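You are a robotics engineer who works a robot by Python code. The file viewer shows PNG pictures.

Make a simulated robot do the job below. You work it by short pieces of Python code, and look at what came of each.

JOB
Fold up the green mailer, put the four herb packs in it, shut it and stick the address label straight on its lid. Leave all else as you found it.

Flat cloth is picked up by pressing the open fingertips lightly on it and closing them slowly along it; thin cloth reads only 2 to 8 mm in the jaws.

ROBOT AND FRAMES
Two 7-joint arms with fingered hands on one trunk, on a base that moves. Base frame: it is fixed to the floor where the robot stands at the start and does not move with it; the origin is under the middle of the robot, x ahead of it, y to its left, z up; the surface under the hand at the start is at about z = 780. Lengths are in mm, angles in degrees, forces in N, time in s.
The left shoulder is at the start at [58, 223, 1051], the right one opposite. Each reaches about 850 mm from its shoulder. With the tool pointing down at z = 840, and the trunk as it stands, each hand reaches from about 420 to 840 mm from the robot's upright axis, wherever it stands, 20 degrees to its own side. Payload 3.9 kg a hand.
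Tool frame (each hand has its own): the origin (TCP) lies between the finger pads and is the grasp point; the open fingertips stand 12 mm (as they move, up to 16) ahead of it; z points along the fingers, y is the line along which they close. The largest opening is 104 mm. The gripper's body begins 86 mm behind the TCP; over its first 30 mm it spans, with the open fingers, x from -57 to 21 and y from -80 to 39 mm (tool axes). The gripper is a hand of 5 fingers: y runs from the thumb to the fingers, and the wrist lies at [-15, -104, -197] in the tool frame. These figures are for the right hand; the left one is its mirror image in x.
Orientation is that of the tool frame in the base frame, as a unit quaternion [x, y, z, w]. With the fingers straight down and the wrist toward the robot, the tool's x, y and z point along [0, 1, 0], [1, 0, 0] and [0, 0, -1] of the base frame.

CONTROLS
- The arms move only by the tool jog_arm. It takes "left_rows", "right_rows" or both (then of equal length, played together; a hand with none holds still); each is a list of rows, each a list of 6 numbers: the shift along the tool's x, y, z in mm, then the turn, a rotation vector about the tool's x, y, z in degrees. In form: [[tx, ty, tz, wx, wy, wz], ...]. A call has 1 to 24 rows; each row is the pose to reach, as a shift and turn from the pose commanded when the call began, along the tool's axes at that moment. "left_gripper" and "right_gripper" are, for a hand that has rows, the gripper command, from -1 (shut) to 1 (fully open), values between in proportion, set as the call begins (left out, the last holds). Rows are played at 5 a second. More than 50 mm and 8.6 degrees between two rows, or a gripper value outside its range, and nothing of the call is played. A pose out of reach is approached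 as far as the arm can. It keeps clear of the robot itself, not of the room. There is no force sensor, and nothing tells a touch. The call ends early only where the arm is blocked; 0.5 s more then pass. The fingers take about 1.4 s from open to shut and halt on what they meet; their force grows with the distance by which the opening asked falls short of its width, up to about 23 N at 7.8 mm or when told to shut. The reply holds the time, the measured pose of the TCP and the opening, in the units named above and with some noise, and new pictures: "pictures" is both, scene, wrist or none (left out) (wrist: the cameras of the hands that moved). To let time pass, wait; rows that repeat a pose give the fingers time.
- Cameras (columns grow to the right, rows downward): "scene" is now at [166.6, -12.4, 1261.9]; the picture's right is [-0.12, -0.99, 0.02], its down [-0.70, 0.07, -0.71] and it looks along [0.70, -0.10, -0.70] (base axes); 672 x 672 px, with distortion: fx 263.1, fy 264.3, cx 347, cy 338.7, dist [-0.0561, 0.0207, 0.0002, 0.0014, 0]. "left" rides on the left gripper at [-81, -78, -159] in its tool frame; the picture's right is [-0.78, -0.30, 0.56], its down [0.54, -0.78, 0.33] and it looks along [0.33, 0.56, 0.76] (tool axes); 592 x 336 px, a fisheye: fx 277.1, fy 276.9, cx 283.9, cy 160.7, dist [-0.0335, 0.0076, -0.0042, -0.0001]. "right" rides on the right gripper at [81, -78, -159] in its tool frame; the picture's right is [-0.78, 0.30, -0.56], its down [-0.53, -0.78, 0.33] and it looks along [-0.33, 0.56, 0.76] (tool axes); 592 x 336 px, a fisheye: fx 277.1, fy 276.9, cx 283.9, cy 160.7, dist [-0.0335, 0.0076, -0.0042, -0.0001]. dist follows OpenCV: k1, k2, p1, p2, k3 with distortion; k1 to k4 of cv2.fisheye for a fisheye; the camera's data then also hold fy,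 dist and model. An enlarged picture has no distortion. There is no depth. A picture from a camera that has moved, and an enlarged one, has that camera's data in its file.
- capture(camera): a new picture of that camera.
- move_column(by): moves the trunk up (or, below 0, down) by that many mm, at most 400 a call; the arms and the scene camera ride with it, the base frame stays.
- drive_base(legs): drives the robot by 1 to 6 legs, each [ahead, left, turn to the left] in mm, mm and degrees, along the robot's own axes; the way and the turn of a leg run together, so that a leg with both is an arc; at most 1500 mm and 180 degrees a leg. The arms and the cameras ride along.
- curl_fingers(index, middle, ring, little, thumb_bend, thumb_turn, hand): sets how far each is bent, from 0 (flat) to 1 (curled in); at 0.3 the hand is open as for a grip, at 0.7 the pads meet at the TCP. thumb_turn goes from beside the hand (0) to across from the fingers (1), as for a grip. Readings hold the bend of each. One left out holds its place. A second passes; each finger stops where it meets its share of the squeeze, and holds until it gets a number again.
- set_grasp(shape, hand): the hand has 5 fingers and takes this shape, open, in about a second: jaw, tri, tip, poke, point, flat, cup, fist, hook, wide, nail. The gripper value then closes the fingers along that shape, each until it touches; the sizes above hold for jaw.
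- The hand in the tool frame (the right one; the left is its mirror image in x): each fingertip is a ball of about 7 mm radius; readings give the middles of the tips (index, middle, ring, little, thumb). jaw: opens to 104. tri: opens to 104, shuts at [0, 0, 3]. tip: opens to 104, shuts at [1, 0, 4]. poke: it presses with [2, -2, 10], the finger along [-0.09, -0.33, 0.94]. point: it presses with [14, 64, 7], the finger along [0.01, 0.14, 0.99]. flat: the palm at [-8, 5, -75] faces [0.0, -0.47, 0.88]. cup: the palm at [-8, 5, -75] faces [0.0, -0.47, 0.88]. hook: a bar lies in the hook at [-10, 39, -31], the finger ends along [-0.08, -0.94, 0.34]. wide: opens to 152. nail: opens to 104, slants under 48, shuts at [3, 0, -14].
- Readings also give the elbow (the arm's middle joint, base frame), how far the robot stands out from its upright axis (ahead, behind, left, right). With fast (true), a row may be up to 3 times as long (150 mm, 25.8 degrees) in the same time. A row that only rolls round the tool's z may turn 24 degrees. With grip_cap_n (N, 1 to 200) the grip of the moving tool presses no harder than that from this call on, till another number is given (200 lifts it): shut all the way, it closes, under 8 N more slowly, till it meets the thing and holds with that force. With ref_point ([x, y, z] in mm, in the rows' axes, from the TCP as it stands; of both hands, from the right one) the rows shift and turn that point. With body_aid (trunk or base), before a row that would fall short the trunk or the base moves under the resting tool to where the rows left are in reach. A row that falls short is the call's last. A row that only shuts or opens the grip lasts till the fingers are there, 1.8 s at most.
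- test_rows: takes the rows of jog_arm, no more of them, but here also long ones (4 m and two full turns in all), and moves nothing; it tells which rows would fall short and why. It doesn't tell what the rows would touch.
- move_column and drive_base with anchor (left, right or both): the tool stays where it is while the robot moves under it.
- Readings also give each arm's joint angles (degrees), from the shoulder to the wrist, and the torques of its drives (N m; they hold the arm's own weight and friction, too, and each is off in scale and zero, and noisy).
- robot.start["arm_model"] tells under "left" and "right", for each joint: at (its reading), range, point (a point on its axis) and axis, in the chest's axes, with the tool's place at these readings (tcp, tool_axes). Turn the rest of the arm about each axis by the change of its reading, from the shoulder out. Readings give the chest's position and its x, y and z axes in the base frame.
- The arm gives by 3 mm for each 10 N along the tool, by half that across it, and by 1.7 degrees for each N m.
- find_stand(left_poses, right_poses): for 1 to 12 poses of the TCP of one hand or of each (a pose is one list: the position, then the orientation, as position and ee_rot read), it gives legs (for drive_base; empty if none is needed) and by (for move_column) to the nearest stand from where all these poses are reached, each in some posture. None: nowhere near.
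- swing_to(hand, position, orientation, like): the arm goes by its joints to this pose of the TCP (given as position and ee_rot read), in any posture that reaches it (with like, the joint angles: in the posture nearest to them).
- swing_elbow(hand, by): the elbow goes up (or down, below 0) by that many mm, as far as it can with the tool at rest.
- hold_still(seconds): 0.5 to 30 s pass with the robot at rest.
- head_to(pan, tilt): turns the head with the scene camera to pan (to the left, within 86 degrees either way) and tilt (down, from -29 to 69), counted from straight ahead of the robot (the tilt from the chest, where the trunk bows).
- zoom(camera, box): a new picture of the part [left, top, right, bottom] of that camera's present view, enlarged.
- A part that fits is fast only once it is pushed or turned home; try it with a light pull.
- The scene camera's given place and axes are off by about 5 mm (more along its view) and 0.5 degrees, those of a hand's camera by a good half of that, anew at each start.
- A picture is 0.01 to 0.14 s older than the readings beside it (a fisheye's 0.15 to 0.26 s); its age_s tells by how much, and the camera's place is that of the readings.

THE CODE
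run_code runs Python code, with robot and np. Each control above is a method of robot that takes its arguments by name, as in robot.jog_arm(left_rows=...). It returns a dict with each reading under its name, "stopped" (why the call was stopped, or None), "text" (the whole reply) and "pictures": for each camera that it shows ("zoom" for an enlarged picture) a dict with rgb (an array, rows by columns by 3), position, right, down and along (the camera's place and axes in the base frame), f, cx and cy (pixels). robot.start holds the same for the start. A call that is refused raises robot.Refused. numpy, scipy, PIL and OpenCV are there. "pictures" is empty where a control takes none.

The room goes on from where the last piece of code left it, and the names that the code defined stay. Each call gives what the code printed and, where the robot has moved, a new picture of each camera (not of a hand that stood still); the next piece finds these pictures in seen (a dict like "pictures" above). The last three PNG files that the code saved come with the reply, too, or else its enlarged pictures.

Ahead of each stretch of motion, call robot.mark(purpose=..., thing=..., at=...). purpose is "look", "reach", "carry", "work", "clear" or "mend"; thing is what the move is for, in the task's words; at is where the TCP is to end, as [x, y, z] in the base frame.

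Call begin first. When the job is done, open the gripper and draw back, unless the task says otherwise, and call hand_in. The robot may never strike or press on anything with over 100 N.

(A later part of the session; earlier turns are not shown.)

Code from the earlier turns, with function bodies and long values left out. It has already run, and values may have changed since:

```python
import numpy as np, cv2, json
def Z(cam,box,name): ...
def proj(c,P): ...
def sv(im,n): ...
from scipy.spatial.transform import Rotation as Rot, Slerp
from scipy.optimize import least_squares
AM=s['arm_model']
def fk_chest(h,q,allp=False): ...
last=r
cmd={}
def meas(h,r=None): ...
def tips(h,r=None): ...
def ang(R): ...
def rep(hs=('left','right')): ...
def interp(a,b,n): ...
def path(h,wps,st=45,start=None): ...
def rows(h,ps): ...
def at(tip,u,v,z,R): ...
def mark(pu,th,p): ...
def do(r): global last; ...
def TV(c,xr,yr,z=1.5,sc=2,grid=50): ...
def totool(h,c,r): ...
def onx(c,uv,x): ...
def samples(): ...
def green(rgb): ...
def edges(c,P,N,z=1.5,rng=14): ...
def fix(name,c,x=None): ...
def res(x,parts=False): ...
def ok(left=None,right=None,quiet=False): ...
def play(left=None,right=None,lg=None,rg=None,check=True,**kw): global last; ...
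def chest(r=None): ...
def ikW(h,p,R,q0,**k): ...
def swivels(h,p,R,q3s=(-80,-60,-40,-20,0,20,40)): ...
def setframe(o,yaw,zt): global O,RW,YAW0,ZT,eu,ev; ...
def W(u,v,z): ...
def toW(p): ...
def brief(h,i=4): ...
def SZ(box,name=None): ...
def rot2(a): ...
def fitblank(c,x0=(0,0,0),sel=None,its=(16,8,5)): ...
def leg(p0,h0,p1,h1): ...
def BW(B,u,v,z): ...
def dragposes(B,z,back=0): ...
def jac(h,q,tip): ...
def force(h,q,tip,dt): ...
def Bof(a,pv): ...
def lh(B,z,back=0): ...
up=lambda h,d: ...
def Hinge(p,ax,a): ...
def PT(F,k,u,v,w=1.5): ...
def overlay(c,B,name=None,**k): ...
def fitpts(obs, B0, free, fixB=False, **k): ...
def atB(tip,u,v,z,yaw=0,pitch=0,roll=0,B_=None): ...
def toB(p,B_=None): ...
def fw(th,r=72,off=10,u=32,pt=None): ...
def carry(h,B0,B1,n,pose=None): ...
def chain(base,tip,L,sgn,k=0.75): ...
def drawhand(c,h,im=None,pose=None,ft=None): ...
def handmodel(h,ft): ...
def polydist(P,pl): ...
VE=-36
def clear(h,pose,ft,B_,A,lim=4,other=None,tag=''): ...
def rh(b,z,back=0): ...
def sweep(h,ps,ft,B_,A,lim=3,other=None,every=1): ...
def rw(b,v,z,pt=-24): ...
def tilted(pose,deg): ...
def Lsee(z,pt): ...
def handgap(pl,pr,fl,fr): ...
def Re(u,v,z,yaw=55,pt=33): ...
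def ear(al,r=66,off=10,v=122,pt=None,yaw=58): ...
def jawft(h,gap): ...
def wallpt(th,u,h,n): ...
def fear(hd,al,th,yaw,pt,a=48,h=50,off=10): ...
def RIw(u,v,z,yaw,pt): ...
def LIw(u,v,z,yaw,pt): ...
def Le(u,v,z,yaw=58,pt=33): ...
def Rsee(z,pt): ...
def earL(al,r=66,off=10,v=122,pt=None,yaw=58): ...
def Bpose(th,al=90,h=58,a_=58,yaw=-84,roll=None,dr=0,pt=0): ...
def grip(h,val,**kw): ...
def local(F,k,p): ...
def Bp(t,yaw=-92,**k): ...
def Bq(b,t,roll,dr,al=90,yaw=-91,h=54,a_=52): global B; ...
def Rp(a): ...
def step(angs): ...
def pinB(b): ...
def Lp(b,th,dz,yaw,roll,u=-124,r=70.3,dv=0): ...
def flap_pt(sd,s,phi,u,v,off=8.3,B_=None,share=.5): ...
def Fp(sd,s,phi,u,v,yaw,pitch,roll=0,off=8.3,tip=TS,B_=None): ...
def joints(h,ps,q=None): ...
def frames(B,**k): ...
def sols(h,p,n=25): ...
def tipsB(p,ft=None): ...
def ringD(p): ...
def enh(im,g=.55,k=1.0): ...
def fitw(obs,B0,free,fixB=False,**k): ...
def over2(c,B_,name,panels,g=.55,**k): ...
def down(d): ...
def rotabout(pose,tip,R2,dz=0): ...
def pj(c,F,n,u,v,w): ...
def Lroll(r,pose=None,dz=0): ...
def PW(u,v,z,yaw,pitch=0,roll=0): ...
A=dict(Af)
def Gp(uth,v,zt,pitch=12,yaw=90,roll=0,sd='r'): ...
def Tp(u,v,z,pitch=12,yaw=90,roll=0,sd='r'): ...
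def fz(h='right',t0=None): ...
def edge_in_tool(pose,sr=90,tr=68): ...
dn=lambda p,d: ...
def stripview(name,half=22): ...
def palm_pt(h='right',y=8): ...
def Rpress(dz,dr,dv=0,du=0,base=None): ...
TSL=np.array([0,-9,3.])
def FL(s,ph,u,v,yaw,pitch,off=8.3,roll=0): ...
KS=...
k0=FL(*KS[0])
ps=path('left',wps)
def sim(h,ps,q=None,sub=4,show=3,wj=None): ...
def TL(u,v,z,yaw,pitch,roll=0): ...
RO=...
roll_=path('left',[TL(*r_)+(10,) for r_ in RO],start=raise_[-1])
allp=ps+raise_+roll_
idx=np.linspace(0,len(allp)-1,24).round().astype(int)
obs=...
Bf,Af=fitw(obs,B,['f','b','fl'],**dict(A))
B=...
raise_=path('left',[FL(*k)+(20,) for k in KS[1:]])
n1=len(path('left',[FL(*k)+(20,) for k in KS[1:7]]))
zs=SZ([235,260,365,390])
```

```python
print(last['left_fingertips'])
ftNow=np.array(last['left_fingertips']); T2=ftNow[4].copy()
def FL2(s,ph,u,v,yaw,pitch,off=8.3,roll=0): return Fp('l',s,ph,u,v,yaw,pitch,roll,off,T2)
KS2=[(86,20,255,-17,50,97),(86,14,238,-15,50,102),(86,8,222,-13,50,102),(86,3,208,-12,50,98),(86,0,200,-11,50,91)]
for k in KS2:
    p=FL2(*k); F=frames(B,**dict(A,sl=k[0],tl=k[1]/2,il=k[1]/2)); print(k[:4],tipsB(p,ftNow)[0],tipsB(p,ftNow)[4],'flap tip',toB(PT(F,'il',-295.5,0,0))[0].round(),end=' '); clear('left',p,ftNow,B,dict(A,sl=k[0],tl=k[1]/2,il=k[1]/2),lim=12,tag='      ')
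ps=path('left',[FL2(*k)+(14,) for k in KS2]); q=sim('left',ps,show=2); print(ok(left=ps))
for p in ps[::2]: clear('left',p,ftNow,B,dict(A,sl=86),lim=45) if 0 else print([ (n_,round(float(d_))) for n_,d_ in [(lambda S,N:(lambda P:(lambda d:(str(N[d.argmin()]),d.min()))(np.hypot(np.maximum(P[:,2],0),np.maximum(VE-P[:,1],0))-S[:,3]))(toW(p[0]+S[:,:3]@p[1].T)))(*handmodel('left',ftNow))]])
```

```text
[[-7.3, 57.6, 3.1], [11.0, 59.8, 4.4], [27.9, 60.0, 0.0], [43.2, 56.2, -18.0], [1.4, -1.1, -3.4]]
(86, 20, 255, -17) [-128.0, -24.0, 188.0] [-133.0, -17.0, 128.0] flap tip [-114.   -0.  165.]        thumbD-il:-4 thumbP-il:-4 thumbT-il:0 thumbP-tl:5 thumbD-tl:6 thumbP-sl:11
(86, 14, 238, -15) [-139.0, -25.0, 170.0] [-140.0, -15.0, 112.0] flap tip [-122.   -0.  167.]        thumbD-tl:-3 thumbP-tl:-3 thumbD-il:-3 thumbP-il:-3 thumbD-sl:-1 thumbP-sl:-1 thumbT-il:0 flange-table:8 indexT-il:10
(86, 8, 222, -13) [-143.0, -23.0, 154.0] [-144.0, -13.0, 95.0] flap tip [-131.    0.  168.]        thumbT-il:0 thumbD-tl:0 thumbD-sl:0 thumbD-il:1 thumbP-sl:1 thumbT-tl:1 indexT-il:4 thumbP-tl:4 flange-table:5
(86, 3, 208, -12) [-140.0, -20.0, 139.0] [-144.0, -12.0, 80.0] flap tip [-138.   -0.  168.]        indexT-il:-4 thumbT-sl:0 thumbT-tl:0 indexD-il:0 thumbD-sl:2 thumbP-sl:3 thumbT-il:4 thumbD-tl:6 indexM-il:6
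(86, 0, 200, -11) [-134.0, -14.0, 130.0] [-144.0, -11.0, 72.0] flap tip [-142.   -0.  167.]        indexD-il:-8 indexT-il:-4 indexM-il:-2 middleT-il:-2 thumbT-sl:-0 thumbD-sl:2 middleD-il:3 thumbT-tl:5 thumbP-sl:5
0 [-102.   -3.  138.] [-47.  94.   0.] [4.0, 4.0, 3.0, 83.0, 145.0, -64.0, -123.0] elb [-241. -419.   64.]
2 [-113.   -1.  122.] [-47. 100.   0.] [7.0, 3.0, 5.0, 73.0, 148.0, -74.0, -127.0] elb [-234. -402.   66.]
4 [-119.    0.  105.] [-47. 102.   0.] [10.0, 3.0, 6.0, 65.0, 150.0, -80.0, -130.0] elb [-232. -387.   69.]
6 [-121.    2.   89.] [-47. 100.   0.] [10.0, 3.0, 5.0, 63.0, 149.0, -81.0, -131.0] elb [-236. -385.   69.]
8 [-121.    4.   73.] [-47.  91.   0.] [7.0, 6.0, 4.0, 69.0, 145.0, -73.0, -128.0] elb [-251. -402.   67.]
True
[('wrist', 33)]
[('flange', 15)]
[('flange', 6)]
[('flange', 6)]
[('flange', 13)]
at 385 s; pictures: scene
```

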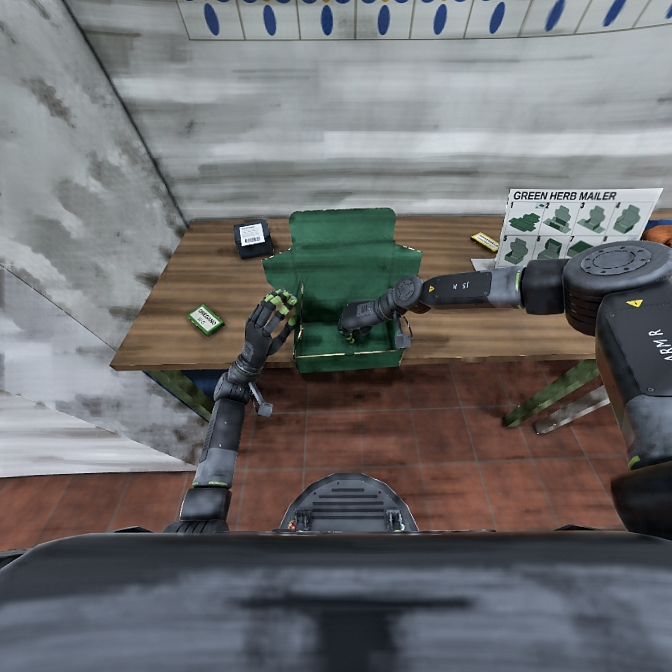

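```python
KS2=[(87,18,250,-22,50,93),(88,8,228,-23,50,95),(89,0,208,-24,50,95),(89,0,196,-24,50,93)]
ps=path('left',[FL2(*k)+(14,) for k in KS2])
mark('work','green mailer: left side wall, fingers behind the inner wall',ps[-1][0])
do(robot.curl_fingers(hand='left',index=.12,middle=.16,ring=.2,little=.2))
ftNow=np.array(last['left_fingertips']); print(ftNow)
for p in ps: print(tipsB(p,ftNow)[0],tipsB(p,ftNow)[4],end=' '); clear('left',p,ftNow,B,dict(A,sl=88),lim=10)
```

```text
[[ -9.5  80.8 -10.9]
 [ 10.1  83.3  -2.2]
 [ 28.6  72.8  -4.6]
 [ 45.2  63.3 -22.5]
 [ -1.1   0.2  -3.9]]
[-127.0, -36.0, 216.0] [-125.0, -23.0, 135.0]  thumbD-il:-10 thumbP-il:-10 thumbT-il:-1 thenar-il:8
[-135.0, -38.0, 205.0] [-132.0, -24.0, 125.0]  thumbD-il:-9 thumbT-il:-8 thumbP-il:-7 thumbD-tl:4 thumbP-tl:4
[-140.0, -39.0, 194.0] [-136.0, -25.0, 114.0]  thumbT-il:-7 thumbD-il:-5 thumbP-il:-3 thumbD-tl:-3 thumbP-tl:-3 thumbD-sl:2 thumbP-sl:2
[-144.0, -41.0, 182.0] [-139.0, -25.0, 103.0]  thumbT-il:-3 thumbD-il:-2 thumbD-tl:-1 thumbD-sl:0 thumbP-sl:0 thumbP-tl:0 thumbP-il:3 thumbT-tl:6 indexT-il:7
[-144.0, -41.0, 172.0] [-139.0, -26.0, 92.0]  thumbT-il:-3 thumbT-tl:-2 thumbD-tl:-1 thumbD-sl:-1 thumbD-il:1 thumbP-sl:1 indexT-il:1 thumbT-sl:3 indexD-il:5
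[-144.0, -42.0, 161.0] [-139.0, -26.0, 82.0]  thumbT-sl:-3 thumbT-tl:-3 thumbD-sl:-1 thumbP-sl:1 thumbT-il:1 indexT-il:1 thumbD-tl:3 indexD-il:6 thumbT-fl:6
[-142.0, -40.0, 150.0] [-139.0, -26.0, 70.0]  thumbT-sl:-2 indexT-il:-1 thumbD-sl:-1 thumbP-sl:2 indexD-il:4 thumbT-fl:5 middleT-il:5 thumbT-tl:6 thumbD-fl:6
at 387 s; pictures: scene, left
```

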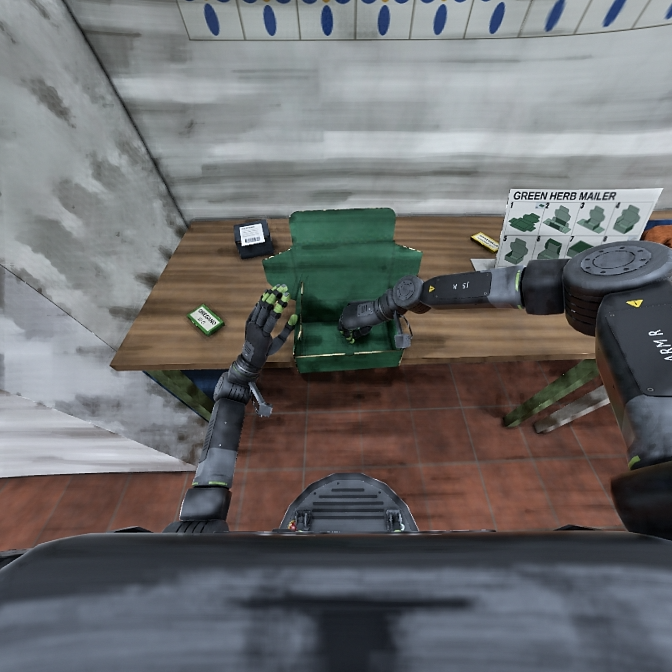

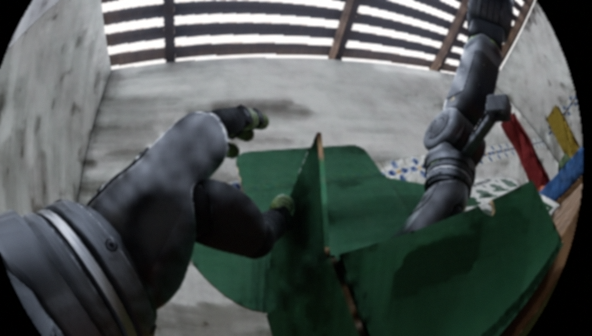

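```python
RO=[(138,-23,69,53,80),(138.5,-20,69,58,64)]
ps2=path('left',[TL(*r_)+(10,) for r_ in RO],start=ps[-1])
for p in ps2: print(tipsB(p,ftNow)[:2],tipsB(p,ftNow)[4])
mark('work','green mailer: roll the left inner wall over',ps2[-1][0])
play(left=ps+ps2,check=True); rep(); print(toB(tips('left')).round(1),last['left_fingertips'])
zs=SZ([245,270,365,390]); sv(enh(zs['rgb'],.6),'zs.png')
```

```text
[[-136.0, -35.0, 155.0], [-142.0, -14.0, 157.0]] [-140.0, -27.0, 74.0]
[[-131.0, -29.0, 160.0], [-135.0, -8.0, 161.0]] [-141.0, -27.0, 79.0]
[[-124.0, -24.0, 159.0], [-128.0, -3.0, 159.0]] [-141.0, -25.0, 80.0]
[[-117.0, -19.0, 158.0], [-121.0, 3.0, 157.0]] [-140.0, -24.0, 80.0]
[[-111.0, -14.0, 156.0], [-114.0, 8.0, 154.0]] [-140.0, -22.0, 80.0]
t 389.4 stopped None
left tcp [-118.6   -5.2   75.6] ypr [-55.2  64.1   0.4] err [-1.3  0.5 -2.8] gap 70.2 bend [0.11, 0.16, 0.2, 0.21, 0.85, 0.99]
   tips [[-92.1, 2.6, 154.0], [-95.8, 22.3, 151.5], [-111.9, 33.7, 143.3], [-138.1, 35.7, 142.7], [-119.2, -12.2, 76.2]]
   q [3.4, 24.3, -7.3, 90.9, 130.5, -47.8, -102.4] elb [-347.7 -419.6   93.9] tq [11.2, 4.86, 2.87, 6.02, 0.59, -0.09, -0.08]
right tcp [33.5 25.6 14.5] ypr [82.9  8.2 -6.6] err [-3.8  0.2 11.5] gap 0.2 bend [0.72, 0.71, 0.71, 0.71, 0.75, 1.0]
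   tips [[34.7, 18.7, 11.4], [29.8, 36.6, 12.6], [33.3, 53.1, 18.9], [34.9, 66.2, 31.7], [29.7, 26.7, 16.2]]
   q [89.0, 23.5, -122.5, 79.3, -34.4, 20.2, 104.3] elb [ 355.7 -160.1  361.5] tq [7.08, 1.67, -3.6, -2.36, -1.17, 0.52, -0.35]
[[-111.8  -12.2  154. ]
 [-114.6    7.7  151.5]
 [-130.2   19.8  143.3]
 [-156.2   23.   142.7]
 [-139.6  -25.8   76.2]] [[-8.2, 82.0, -10.7], [10.1, 83.3, -2.2], [28.6, 72.8, -4.6], [45.2, 63.3, -22.5], [-5.4, -1.4, -4.3]]
at 390 s; pictures: scene, left, zs.png
```

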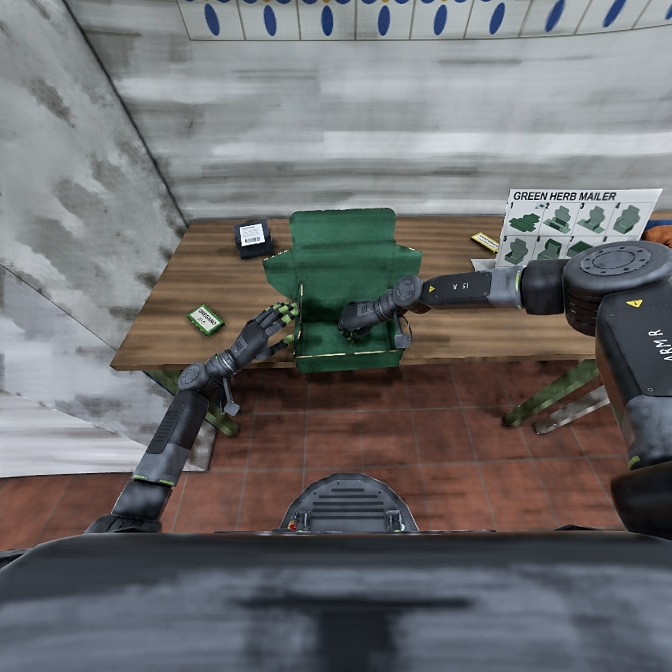

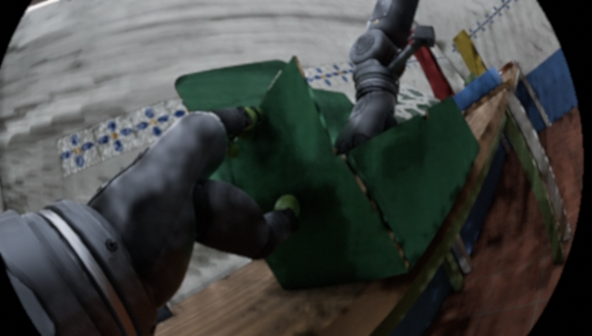

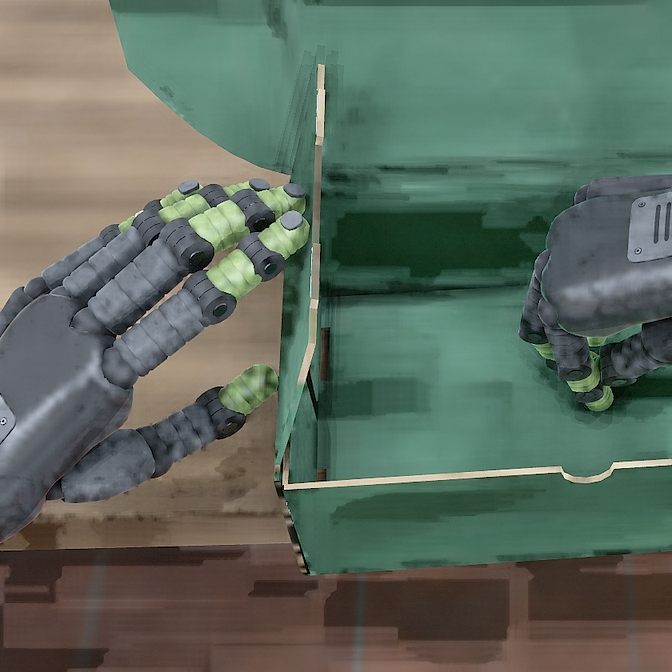

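```python
ftNow=np.array(last['left_fingertips']); T3=np.array([-2,-2,-3.5])
def TL2(u,v,z,yaw,pitch,roll=0): return atB(T3,-u,v,z,-yaw,pitch,-roll)
RO=[(139.5,-22,70,65,50),(139.5,-18,68,73,36),(140,-14,67,81,22),(141,-8,62,88,11,-4),(141.5,4,49,90,8,-16)]
ps=path('left',[TL2(*r_)+(9,) for r_ in RO])
for p in ps[::2]+ps[-1:]:
    t_=np.array(tipsB(p,ftNow)); print(t_[:3].tolist(),t_[4].tolist(),np.hypot(t_[:3,0]+125,t_[:3,2]-86).round())
print(handgap(ps,None,ftNow,last['right_fingertips']))
mark('work','green mailer: roll the left inner wall over',ps[-1][0])
play(left=ps,check=True); rep(); print(toB(tips('left')).round(1),last['left_fingertips'])
zs=SZ([265,285,365,385]); sv(enh(zs['rgb'],.6),'zs.png')
```

```text
[[-102.0, -9.0, 148.0], [-104.0, 10.0, 145.0], [-119.0, 23.0, 138.0]] [-138.0, -26.0, 75.0] [66. 63. 52.]
[[-87.0, -6.0, 134.0], [-88.0, 13.0, 129.0], [-103.0, 27.0, 123.0]] [-138.0, -24.0, 70.0] [61. 57. 43.]
[[-77.0, -5.0, 123.0], [-76.0, 14.0, 117.0], [-91.0, 29.0, 113.0]] [-138.0, -21.0, 69.0] [61. 58. 43.]
[[-68.0, -7.0, 111.0], [-67.0, 12.0, 105.0], [-81.0, 28.0, 102.0]] [-139.0, -19.0, 68.0] [62. 61. 47.]
[[-62.0, -11.0, 95.0], [-60.0, 8.0, 88.0], [-72.0, 26.0, 88.0]] [-140.0, -14.0, 65.0] [64. 65. 53.]
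[[-59.0, -10.0, 75.0], [-57.0, 9.0, 70.0], [-68.0, 27.0, 74.0]] [-141.0, -6.0, 56.0] [67. 70. 58.]
[[-59.0, -7.0, 65.0], [-57.0, 13.0, 63.0], [-68.0, 30.0, 68.0]] [-141.0, 0.0, 49.0] [69. 72. 60.]
(35, 'middleT', 'middleP')
t 392.5 stopped None
left tcp [-120.2   20.6   44.8] ypr [-87.4   8.3  16.3] err [-0.   0.2 -1.7] gap 74.5 bend [0.08, 0.15, 0.2, 0.19, 0.78, 0.81]
   tips [[-37.2, 6.8, 66.9], [-37.4, 30.8, 62.7], [-48.5, 46.5, 70.0], [-62.6, 58.0, 89.0], [-122.2, 4.6, 43.8]]
   q [41.7, 42.2, -46.6, 93.6, 85.0, -57.3, -64.6] elb [-418.2 -271.2  205.2] tq [16.08, 6.86, 5.92, 3.42, 0.21, 0.59, 0.01]
right tcp [33.5 25.7 14.4] ypr [82.8  8.3 -6.7] err [-3.8  0.3 11.4] gap 0.2 bend [0.72, 0.71, 0.71, 0.71, 0.75, 1.0]
   tips [[34.8, 18.8, 11.3], [29.9, 36.8, 12.5], [33.4, 53.2, 18.8], [35.0, 66.3, 31.7], [29.7, 26.8, 16.1]]
   q [89.0, 23.5, -122.5, 79.4, -34.4, 20.2, 104.3] elb [ 355.7 -160.1  361.5] tq [6.69, 2.3, -3.69, -2.4, -1.23, 0.48, -0.35]
[[ -56.8  -10.6   66.9]
 [ -55.9   13.4   62.7]
 [ -66.2   29.6   70. ]
 [ -79.8   41.7   89. ]
 [-141.8   -8.8   43.8]] [[-10.6, 85.2, -14.0], [11.2, 84.5, -3.2], [28.8, 74.6, -7.2], [45.8, 63.3, -23.8], [-15.5, -2.2, -3.9]]
at 393 s; pictures: scene, left, zs.png
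```

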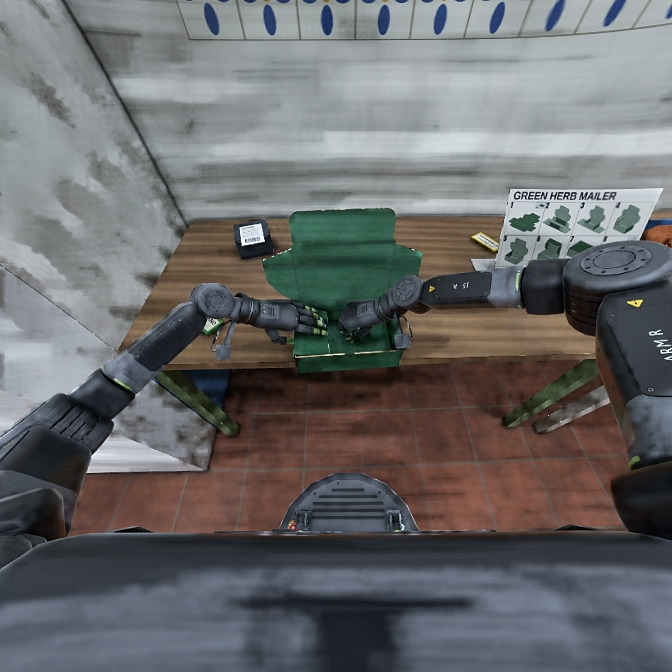

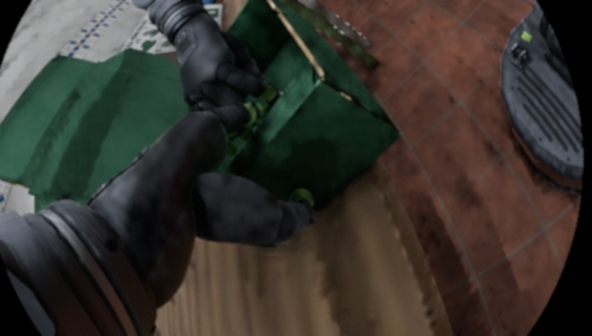

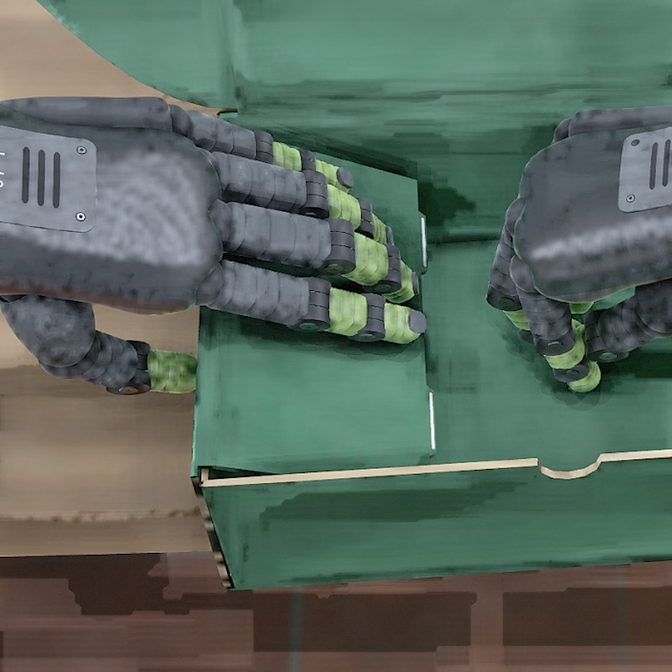

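```python
ps=path('left',[Tp(130,9,37,6,90,-26,'l')+(5,),Tp(127.5,13,32,3,90,-34,'l')+(4,)])
mark('work','green mailer: left inner wall against the ears',ps[-1][0])
do(robot.curl_fingers(hand='left',index=.7,middle=.7,ring=.7,little=.68,thumb_bend=.68,thumb_turn=1))
print(toB(tips('left')).round(1),last['left_bend'])
play(left=ps,check=True); rep(); print(toB(tips('left')).round(1),last['left_fingertips'])
zs=SZ([275,300,345,370]); sv(enh(zs['rgb'],.55),'zs.png')
```

```text
[[ -93.    -5.7   39.9]
 [ -75.1   16.9   49.1]
 [-102.    36.6   53.5]
 [-109.3   48.1   68.7]
 [-149.2   -4.    34.6]] [0.39, 0.28, 0.48, 0.52, 0.68, 0.93]
t 395.9 stopped None
left tcp [-107.5   30.    32.6] ypr [-87.8   2.8  34.6] err [1.4 2.9 0.6] gap 36.9 bend [0.42, 0.28, 0.6, 0.64, 0.68, 1.0]
   tips [[-67.5, 22.6, 21.0], [-45.9, 42.8, 36.4], [-88.4, 52.7, 48.2], [-95.0, 63.3, 67.0], [-117.8, 31.3, 30.0]]
   q [35.5, 42.8, -48.6, 103.2, 60.8, -44.2, -58.4] elb [-420.  -295.4  191.4] tq [11.51, 10.23, 5.29, 2.0, -0.11, -0.03, 0.33]
right tcp [33.7 25.7 14.5] ypr [82.8  8.4 -6.7] err [-3.5  0.3 11.5] gap 0.2 bend [0.72, 0.71, 0.71, 0.71, 0.75, 1.0]
   tips [[35.0, 18.8, 11.4], [30.1, 36.8, 12.6], [33.7, 53.2, 18.9], [35.3, 66.3, 31.8], [29.9, 26.8, 16.2]]
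   q [89.0, 23.5, -122.4, 79.4, -34.4, 20.1, 104.3] elb [ 355.7 -160.1  361.5] tq [7.03, 2.81, -3.87, -2.3, -1.2, 0.55, -0.37]
[[ -86.4    6.6   21. ]
 [ -63.9   25.8   36.4]
 [-105.8   37.7   48.2]
 [-111.9   48.6   67. ]
 [-136.2   17.7   30. ]] [[-13.9, 39.4, 6.5], [10.8, 61.8, 5.9], [27.0, 20.0, 0.6], [46.6, 14.2, -9.0], [0.0, -10.4, 2.6]]
at 396 s; pictures: scene, left, zs.png
```

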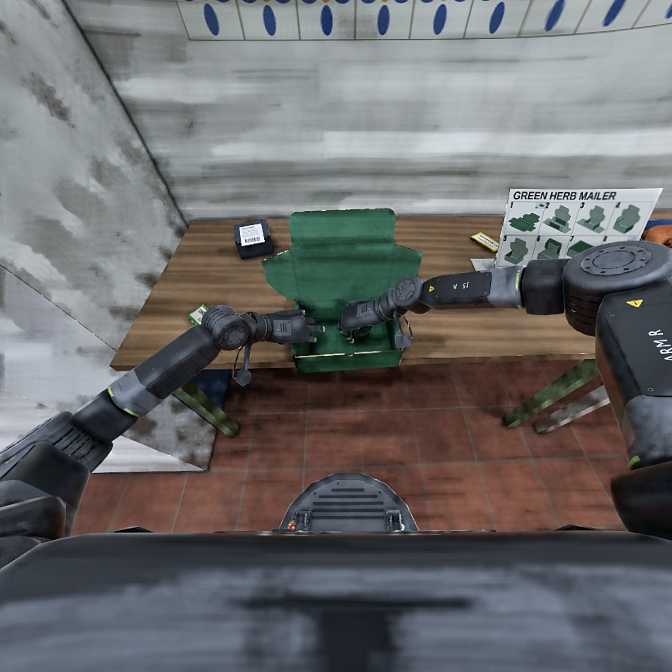

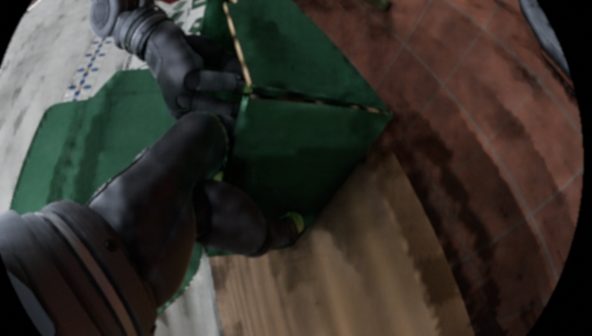

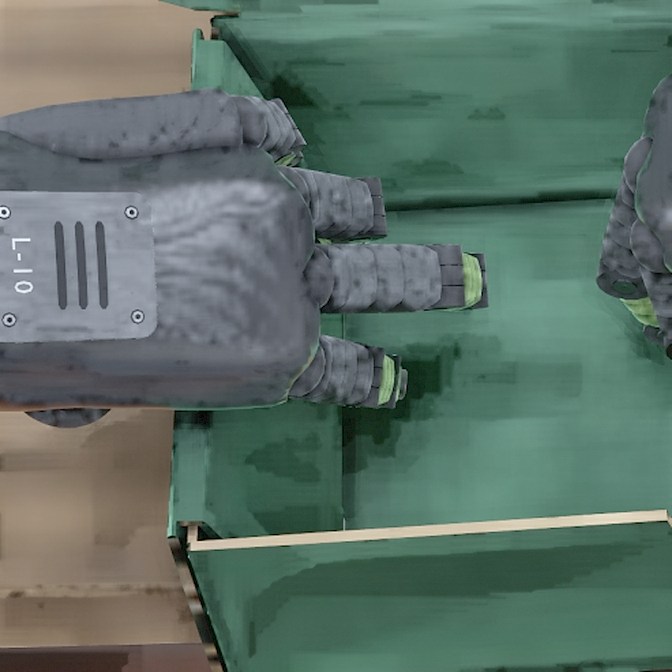

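```python
do(robot.curl_fingers(hand='left',index=.7,middle=.7,ring=.7))
rep(('left',)); print(toB(tips('left')).round(1),last['left_fingertips'])
zs=SZ([275,300,345,370]); sv(enh(zs['rgb'],.55),'zs.png')
zl=fix('left',Z('left',[225,70,275,120],'zl.png')); sv(enh(zl['rgb'],.55),'zl.png')
```

```text
t 397.2 stopped None
left tcp [-107.4   29.5   32.9] ypr [-88.    2.6  34.9] err [1.5 2.4 0.9] gap 22.9 bend [0.52, 0.54, 0.59, 0.64, 0.68, 1.0]
   tips [[-79.4, 27.3, 24.4], [-82.3, 43.1, 34.3], [-87.3, 55.2, 47.9], [-96.3, 63.6, 67.9], [-117.3, 31.2, 29.2]]
   q [35.4, 42.9, -48.7, 103.4, 60.7, -44.1, -58.6] elb [-420.  -295.4  191.4] tq [13.18, 9.81, 5.27, 1.14, -0.12, -0.14, 0.45]
[[ -98.    11.9   24.4]
 [-100.1   27.8   34.3]
 [-104.6   40.1   47.9]
 [-113.2   48.9   67.9]
 [-135.7   17.5   29.2]] [[-7.4, 27.7, 6.4], [11.3, 25.3, 7.3], [29.1, 20.9, 2.9], [47.7, 12.7, -8.8], [-0.4, -10.0, 3.8]]
at 397 s; pictures: scene, left, zs.png, zl.png
```

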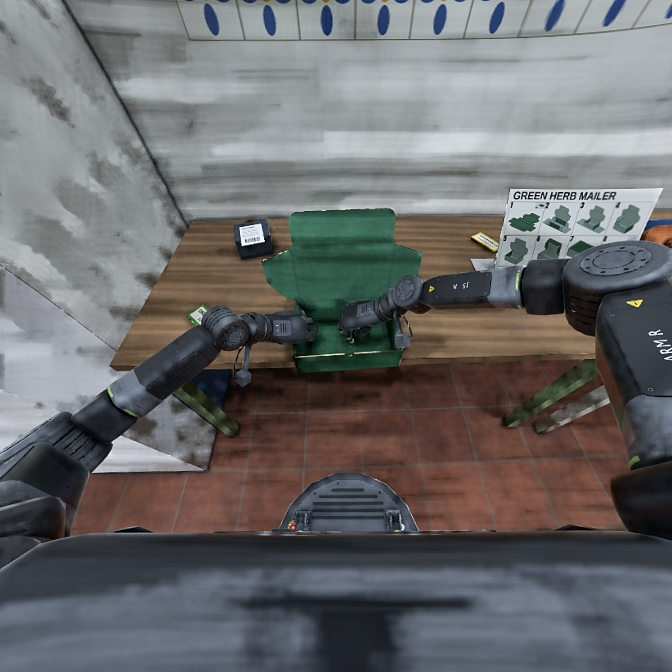

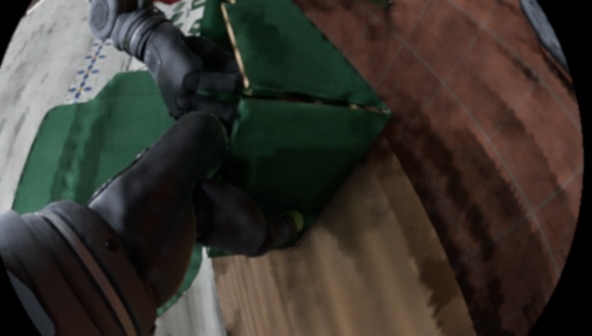

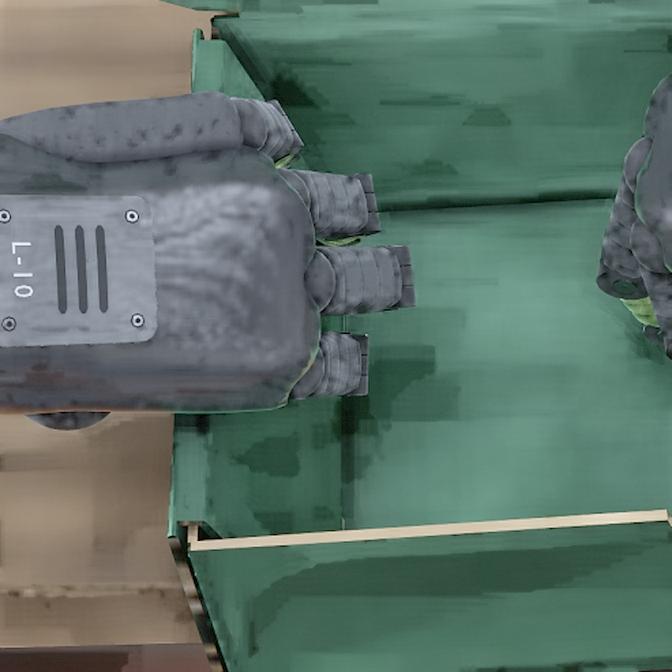

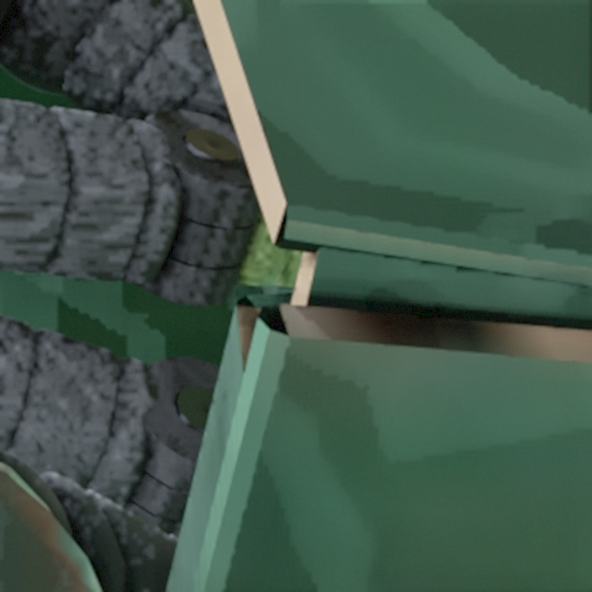

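```python
ps=[Tp(127,13,32,3,90,-34,'l')]*3+[Tp(127,13,31,3,90,-34.5,'l')]
play(left=ps,lg=-1,check=False,grip_cap_n=18)
rep(('left',)); print(toB(tips('left')).round(1),last['left_fingertips'],palm_pt('left'))
def stripL(name):
    c=fix('left',robot.capture(camera='left')['pictures']['left'])
    F=frames(B,**dict(A,sl=90,tl=80,il=100)); uv=proj(c,W(*PT(F,'tl',-212,-79,0)))[0]
    z=fix('left',Z('left',[int(uv[0]-25),int(uv[1]-25),int(uv[0]+25),int(uv[1]+25)],name)); sv(enh(z['rgb'],.6),name)
    print('strip vec',{t_:(lambda F:(proj(z,W(*PT(F,'tl',-217,-79,0)))[0]-proj(z,W(*PT(F,'tl',-210,-79,0)))[0]).round().tolist())(frames(B,**dict(A,sl=90,tl=t_,il=180-t_))) for t_ in (50,60,70,80,90)})
    return z
z1=stripL('z1.png')
zs=SZ([280,315,330,365]); sv(enh(zs['rgb'],.5),'zs.png')
```

```text
t 398.2 stopped None
left tcp [-107.5   27.7   31.2] ypr [-88.    2.6  35. ] err [0.9 0.6 0.2] gap 8.8 bend [0.61, 0.63, 0.64, 0.66, 0.67, 1.0]
   tips [[-90.1, 26.3, 22.7], [-91.2, 39.3, 34.8], [-93.3, 51.5, 47.8], [-96.7, 58.6, 68.1], [-116.0, 28.6, 29.3]]
   q [35.2, 42.9, -48.7, 103.2, 60.4, -43.7, -58.7] elb [-419.5 -297.8  188.1] tq [11.88, 7.42, 4.23, 2.19, 0.1, 0.32, 0.24]
[[-108.7   11.4   22.7]
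 [-109.2   24.4   34.8]
 [-110.8   36.6   47.8]
 [-113.8   43.9   68.1]
 [-134.5   14.9   29.3]] [[-6.5, 17.1, 6.6], [11.1, 16.6, 4.1], [28.6, 15.0, 0.4], [46.2, 12.5, -12.2], [-0.1, -8.5, 1.9]] [-123.1  -56.9   95.1]
strip vec {50: [-105.0, -72.0], 60: [-87.0, -78.0], 70: [-67.0, -82.0], 80: [-45.0, -83.0], 90: [-22.0, -82.0]}
at 398 s; pictures: scene, left, z1.png, zs.png
```

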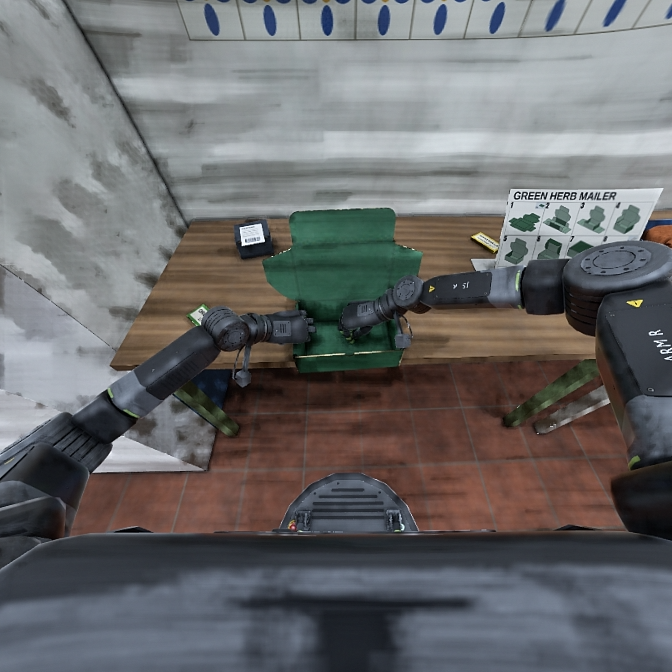

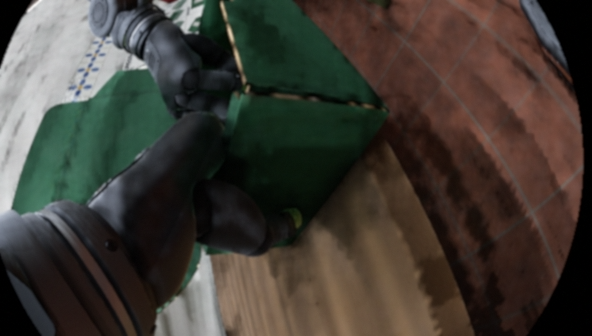

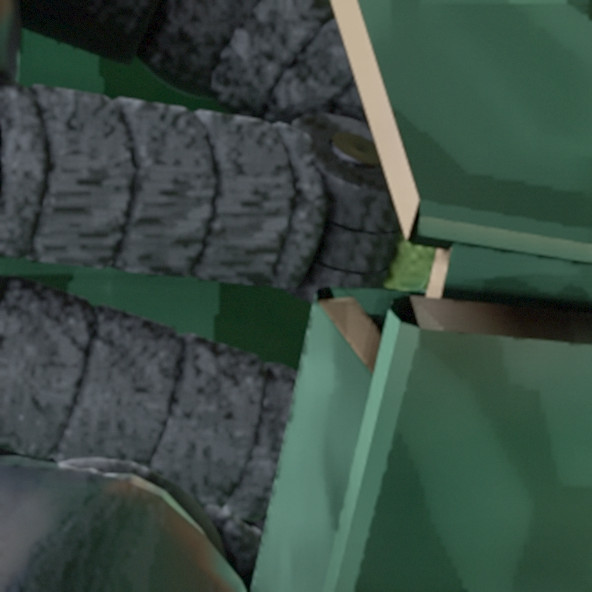

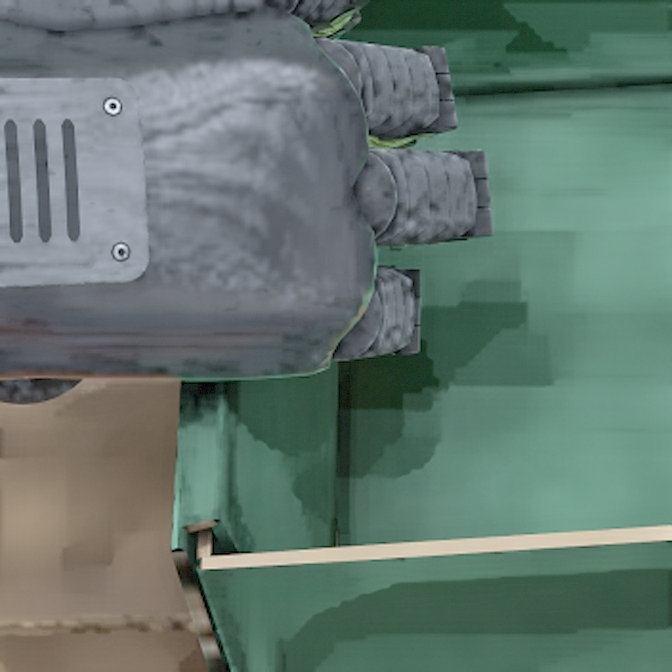

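```python
play(left=[Tp(127.5,13,30,3,90,-34.5,'l')]*3,lg=-1,check=False,grip_cap_n=200)
rep(('left',)); print(toB(tips('left')).round(1),last['left_fingertips'],palm_pt('left'))
z1=stripL('z1.png')
zs=SZ([280,315,330,365]); sv(enh(zs['rgb'],.5),'zs.png')
```

```text
t 399.1 stopped None
left tcp [-110.7   27.8   29. ] ypr [-87.9   2.4  35.1] err [-1.8  0.7 -1. ] gap 7.9 bend [0.65, 0.64, 0.65, 0.65, 0.69, 1.0]
   tips [[-97.5, 25.9, 22.3], [-96.6, 39.4, 32.6], [-98.0, 50.5, 44.8], [-99.5, 59.7, 66.7], [-115.5, 28.8, 27.6]]
   q [35.1, 43.1, -48.7, 103.2, 60.2, -43.7, -58.7] elb [-423.7 -296.5  190.2] tq [12.56, 5.98, 4.49, 2.79, 0.32, 0.28, 0.29]
[[-116.1   11.4   22.3]
 [-114.6   24.8   32.6]
 [-115.5   35.9   44.8]
 [-116.6   45.2   66.7]
 [-134.    15.    27.6]] [[-5.7, 13.0, 4.7], [11.2, 14.4, 4.1], [27.3, 13.5, 0.4], [47.5, 12.9, -12.2], [0.2, -4.8, 1.6]] [-126.   -56.7   92.8]
strip vec {50: [-104.0, -72.0], 60: [-86.0, -78.0], 70: [-66.0, -81.0], 80: [-44.0, -82.0], 90: [-22.0, -81.0]}
at 399 s; pictures: scene, z1.png, zs.png
```

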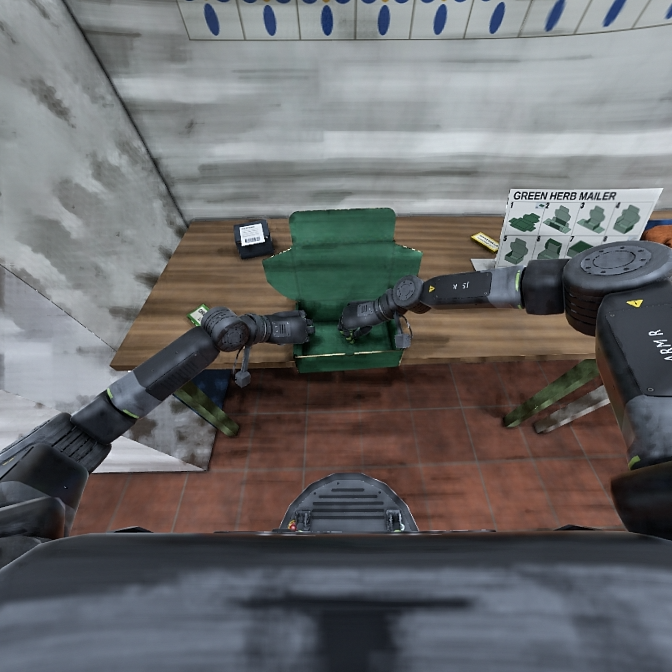

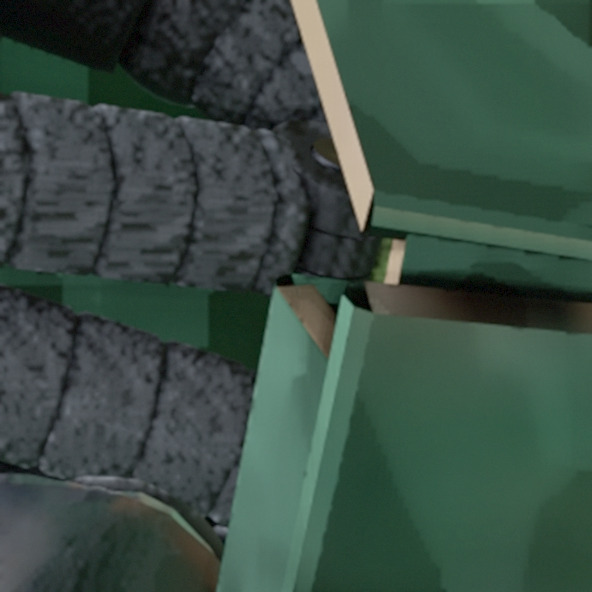

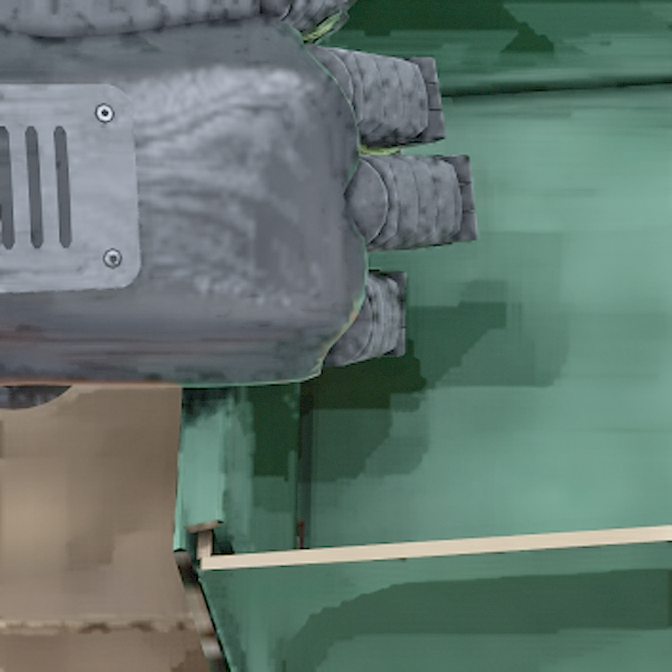

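```python
ps=[Tp(128.5,v_,z,2.5,90,r_,'l') for v_,z,r_ in ((13,27,-35.5),(13.5,23,-37.5),(14,18,-39),(14,14,-40.5),(14,11,-41.5))]
mark('work','green mailer: press the left tabs into their slots',ps[-1][0])
play(left=ps,lg=-1,check=True,grip_cap_n=11)
rep(); print(toB(tips('left')).round(1),last['left_fingertips'],palm_pt('left'))
z1=stripL('z1.png')
zs=SZ([280,315,330,365]); sv(enh(zs['rgb'],.5),'zs.png')
```

```text
t 400.4 stopped None
left tcp [-108.3   30.    27.1] ypr [-86.7   2.9  39.2] err [ 1.7  2.  16.1] gap 9.2 bend [0.66, 0.66, 0.66, 0.67, 0.67, 1.0]
   tips [[-96.8, 28.0, 19.7], [-96.0, 40.6, 33.0], [-96.2, 51.8, 44.9], [-98.6, 56.7, 63.5], [-116.8, 31.7, 26.1]]
   q [32.4, 42.9, -48.2, 104.2, 54.7, -39.8, -57.5] elb [-422.9 -304.7  179.9] tq [-3.9, 8.82, -5.09, -4.15, -0.66, -2.84, -1.02]
right tcp [34.  25.4 14.6] ypr [82.7  8.4 -7. ] err [-3.3 -0.  11.6] gap 0.2 bend [0.72, 0.71, 0.71, 0.71, 0.75, 1.0]
   tips [[35.2, 18.5, 11.4], [30.4, 36.4, 12.8], [33.9, 52.9, 19.2], [35.5, 65.9, 32.1], [30.2, 26.5, 16.3]]
   q [88.8, 23.5, -122.4, 79.1, -34.4, 20.1, 104.1] elb [ 355.2 -161.   360.6] tq [6.48, 1.45, -2.93, -1.85, -0.98, 1.18, -0.29]
[[-115.4   13.4   19.7]
 [-113.9   25.9   33. ]
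 [-113.7   37.1   44.9]
 [-115.8   42.1   63.5]
 [-135.1   18.    26.1]] [[-6.7, 11.1, 4.6], [11.4, 12.8, 2.4], [27.6, 13.3, 0.2], [43.3, 11.8, -11.1], [1.1, -8.5, 1.8]] [-122.6  -59.    85.6]
strip vec {50: [-104.0, -72.0], 60: [-84.0, -80.0], 70: [-62.0, -85.0], 80: [-39.0, -88.0], 90: [-14.0, -89.0]}
at 400 s; pictures: scene, left, z1.png, zs.png
```

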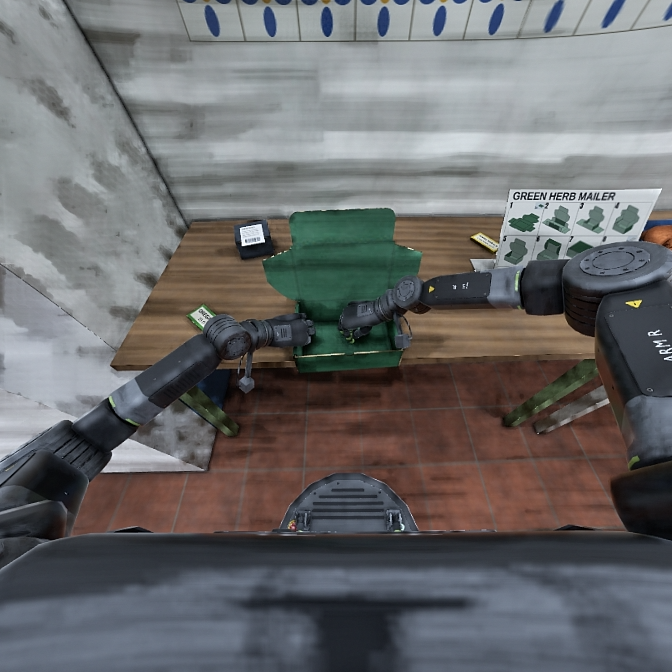

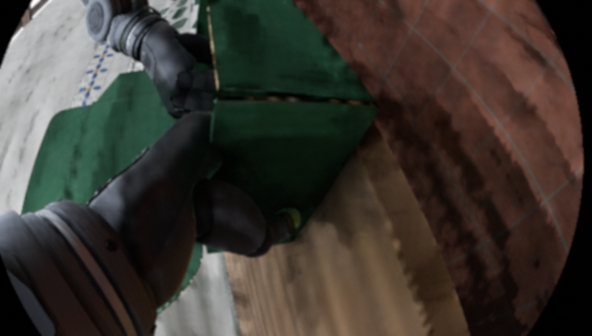

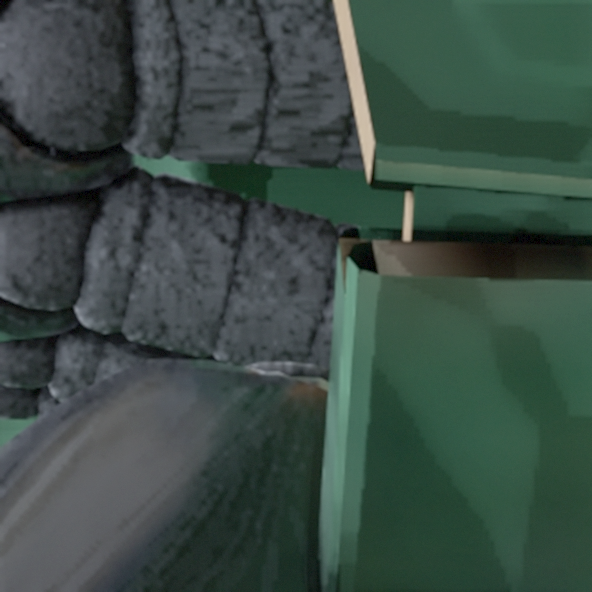

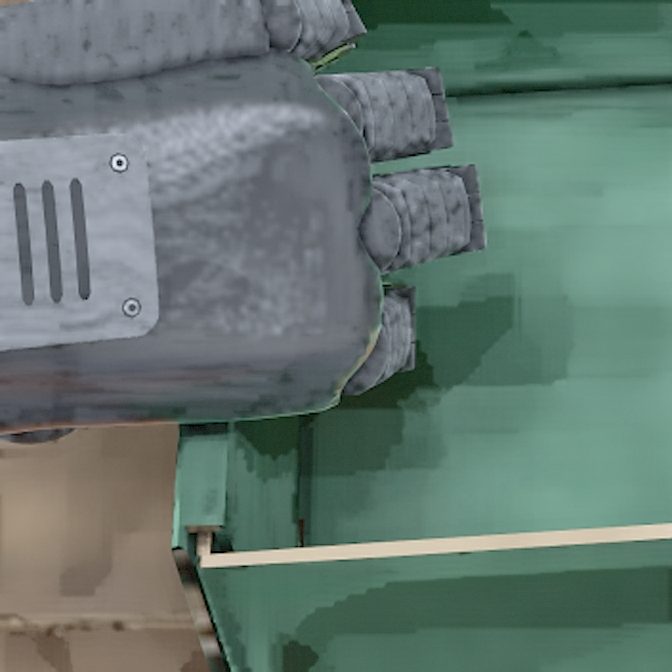

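```python
ps=[Tp(128.5,v_,z,2.5,90,r_,'l') for v_,z,r_ in ((14,9.5,-42),(14,13,-41),(14,20,-39.5),(14,27,-38),(14,34,-37),(14,40,-36))]
mark('work','green mailer: try whether the left tabs hold',ps[-1][0])
play(left=ps[:1],check=False)
play(left=ps[1:],lg=-0.35,check=False,grip_cap_n=200)
rep(('left',)); print(toB(tips('left')).round(1))
z1=stripL('z1.png')
zs=SZ([280,305,340,365]); sv(enh(zs['rgb'],.5),'zs.png')
```

```text
t 402.2 stopped None
left tcp [-110.5   30.4   37.4] ypr [-87.7   2.1  36.2] err [-0.6  2.4 -2.6] gap 35.4 bend [0.57, 0.57, 0.57, 0.56, 0.56, 1.0]
   tips [[-85.6, 27.4, 30.9], [-87.4, 42.6, 41.1], [-86.0, 54.3, 54.6], [-85.0, 57.8, 72.9], [-135.1, 31.3, 33.8]]
   q [35.2, 43.4, -48.4, 104.8, 58.2, -44.0, -56.8] elb [-426.3 -300.2  192.4] tq [15.08, 6.24, 6.24, 4.44, 0.21, 1.03, 0.02]
[[-104.2   12.3   30.9]
 [-105.3   27.5   41.1]
 [-103.4   39.1   54.6]
 [-102.2   42.6   72.9]
 [-153.4   18.4   33.8]]
strip vec {50: [-105.0, -70.0], 60: [-88.0, -77.0], 70: [-69.0, -81.0], 80: [-49.0, -83.0], 90: [-27.0, -82.0]}
at 402 s; pictures: scene, left, z1.png, zs.png
```

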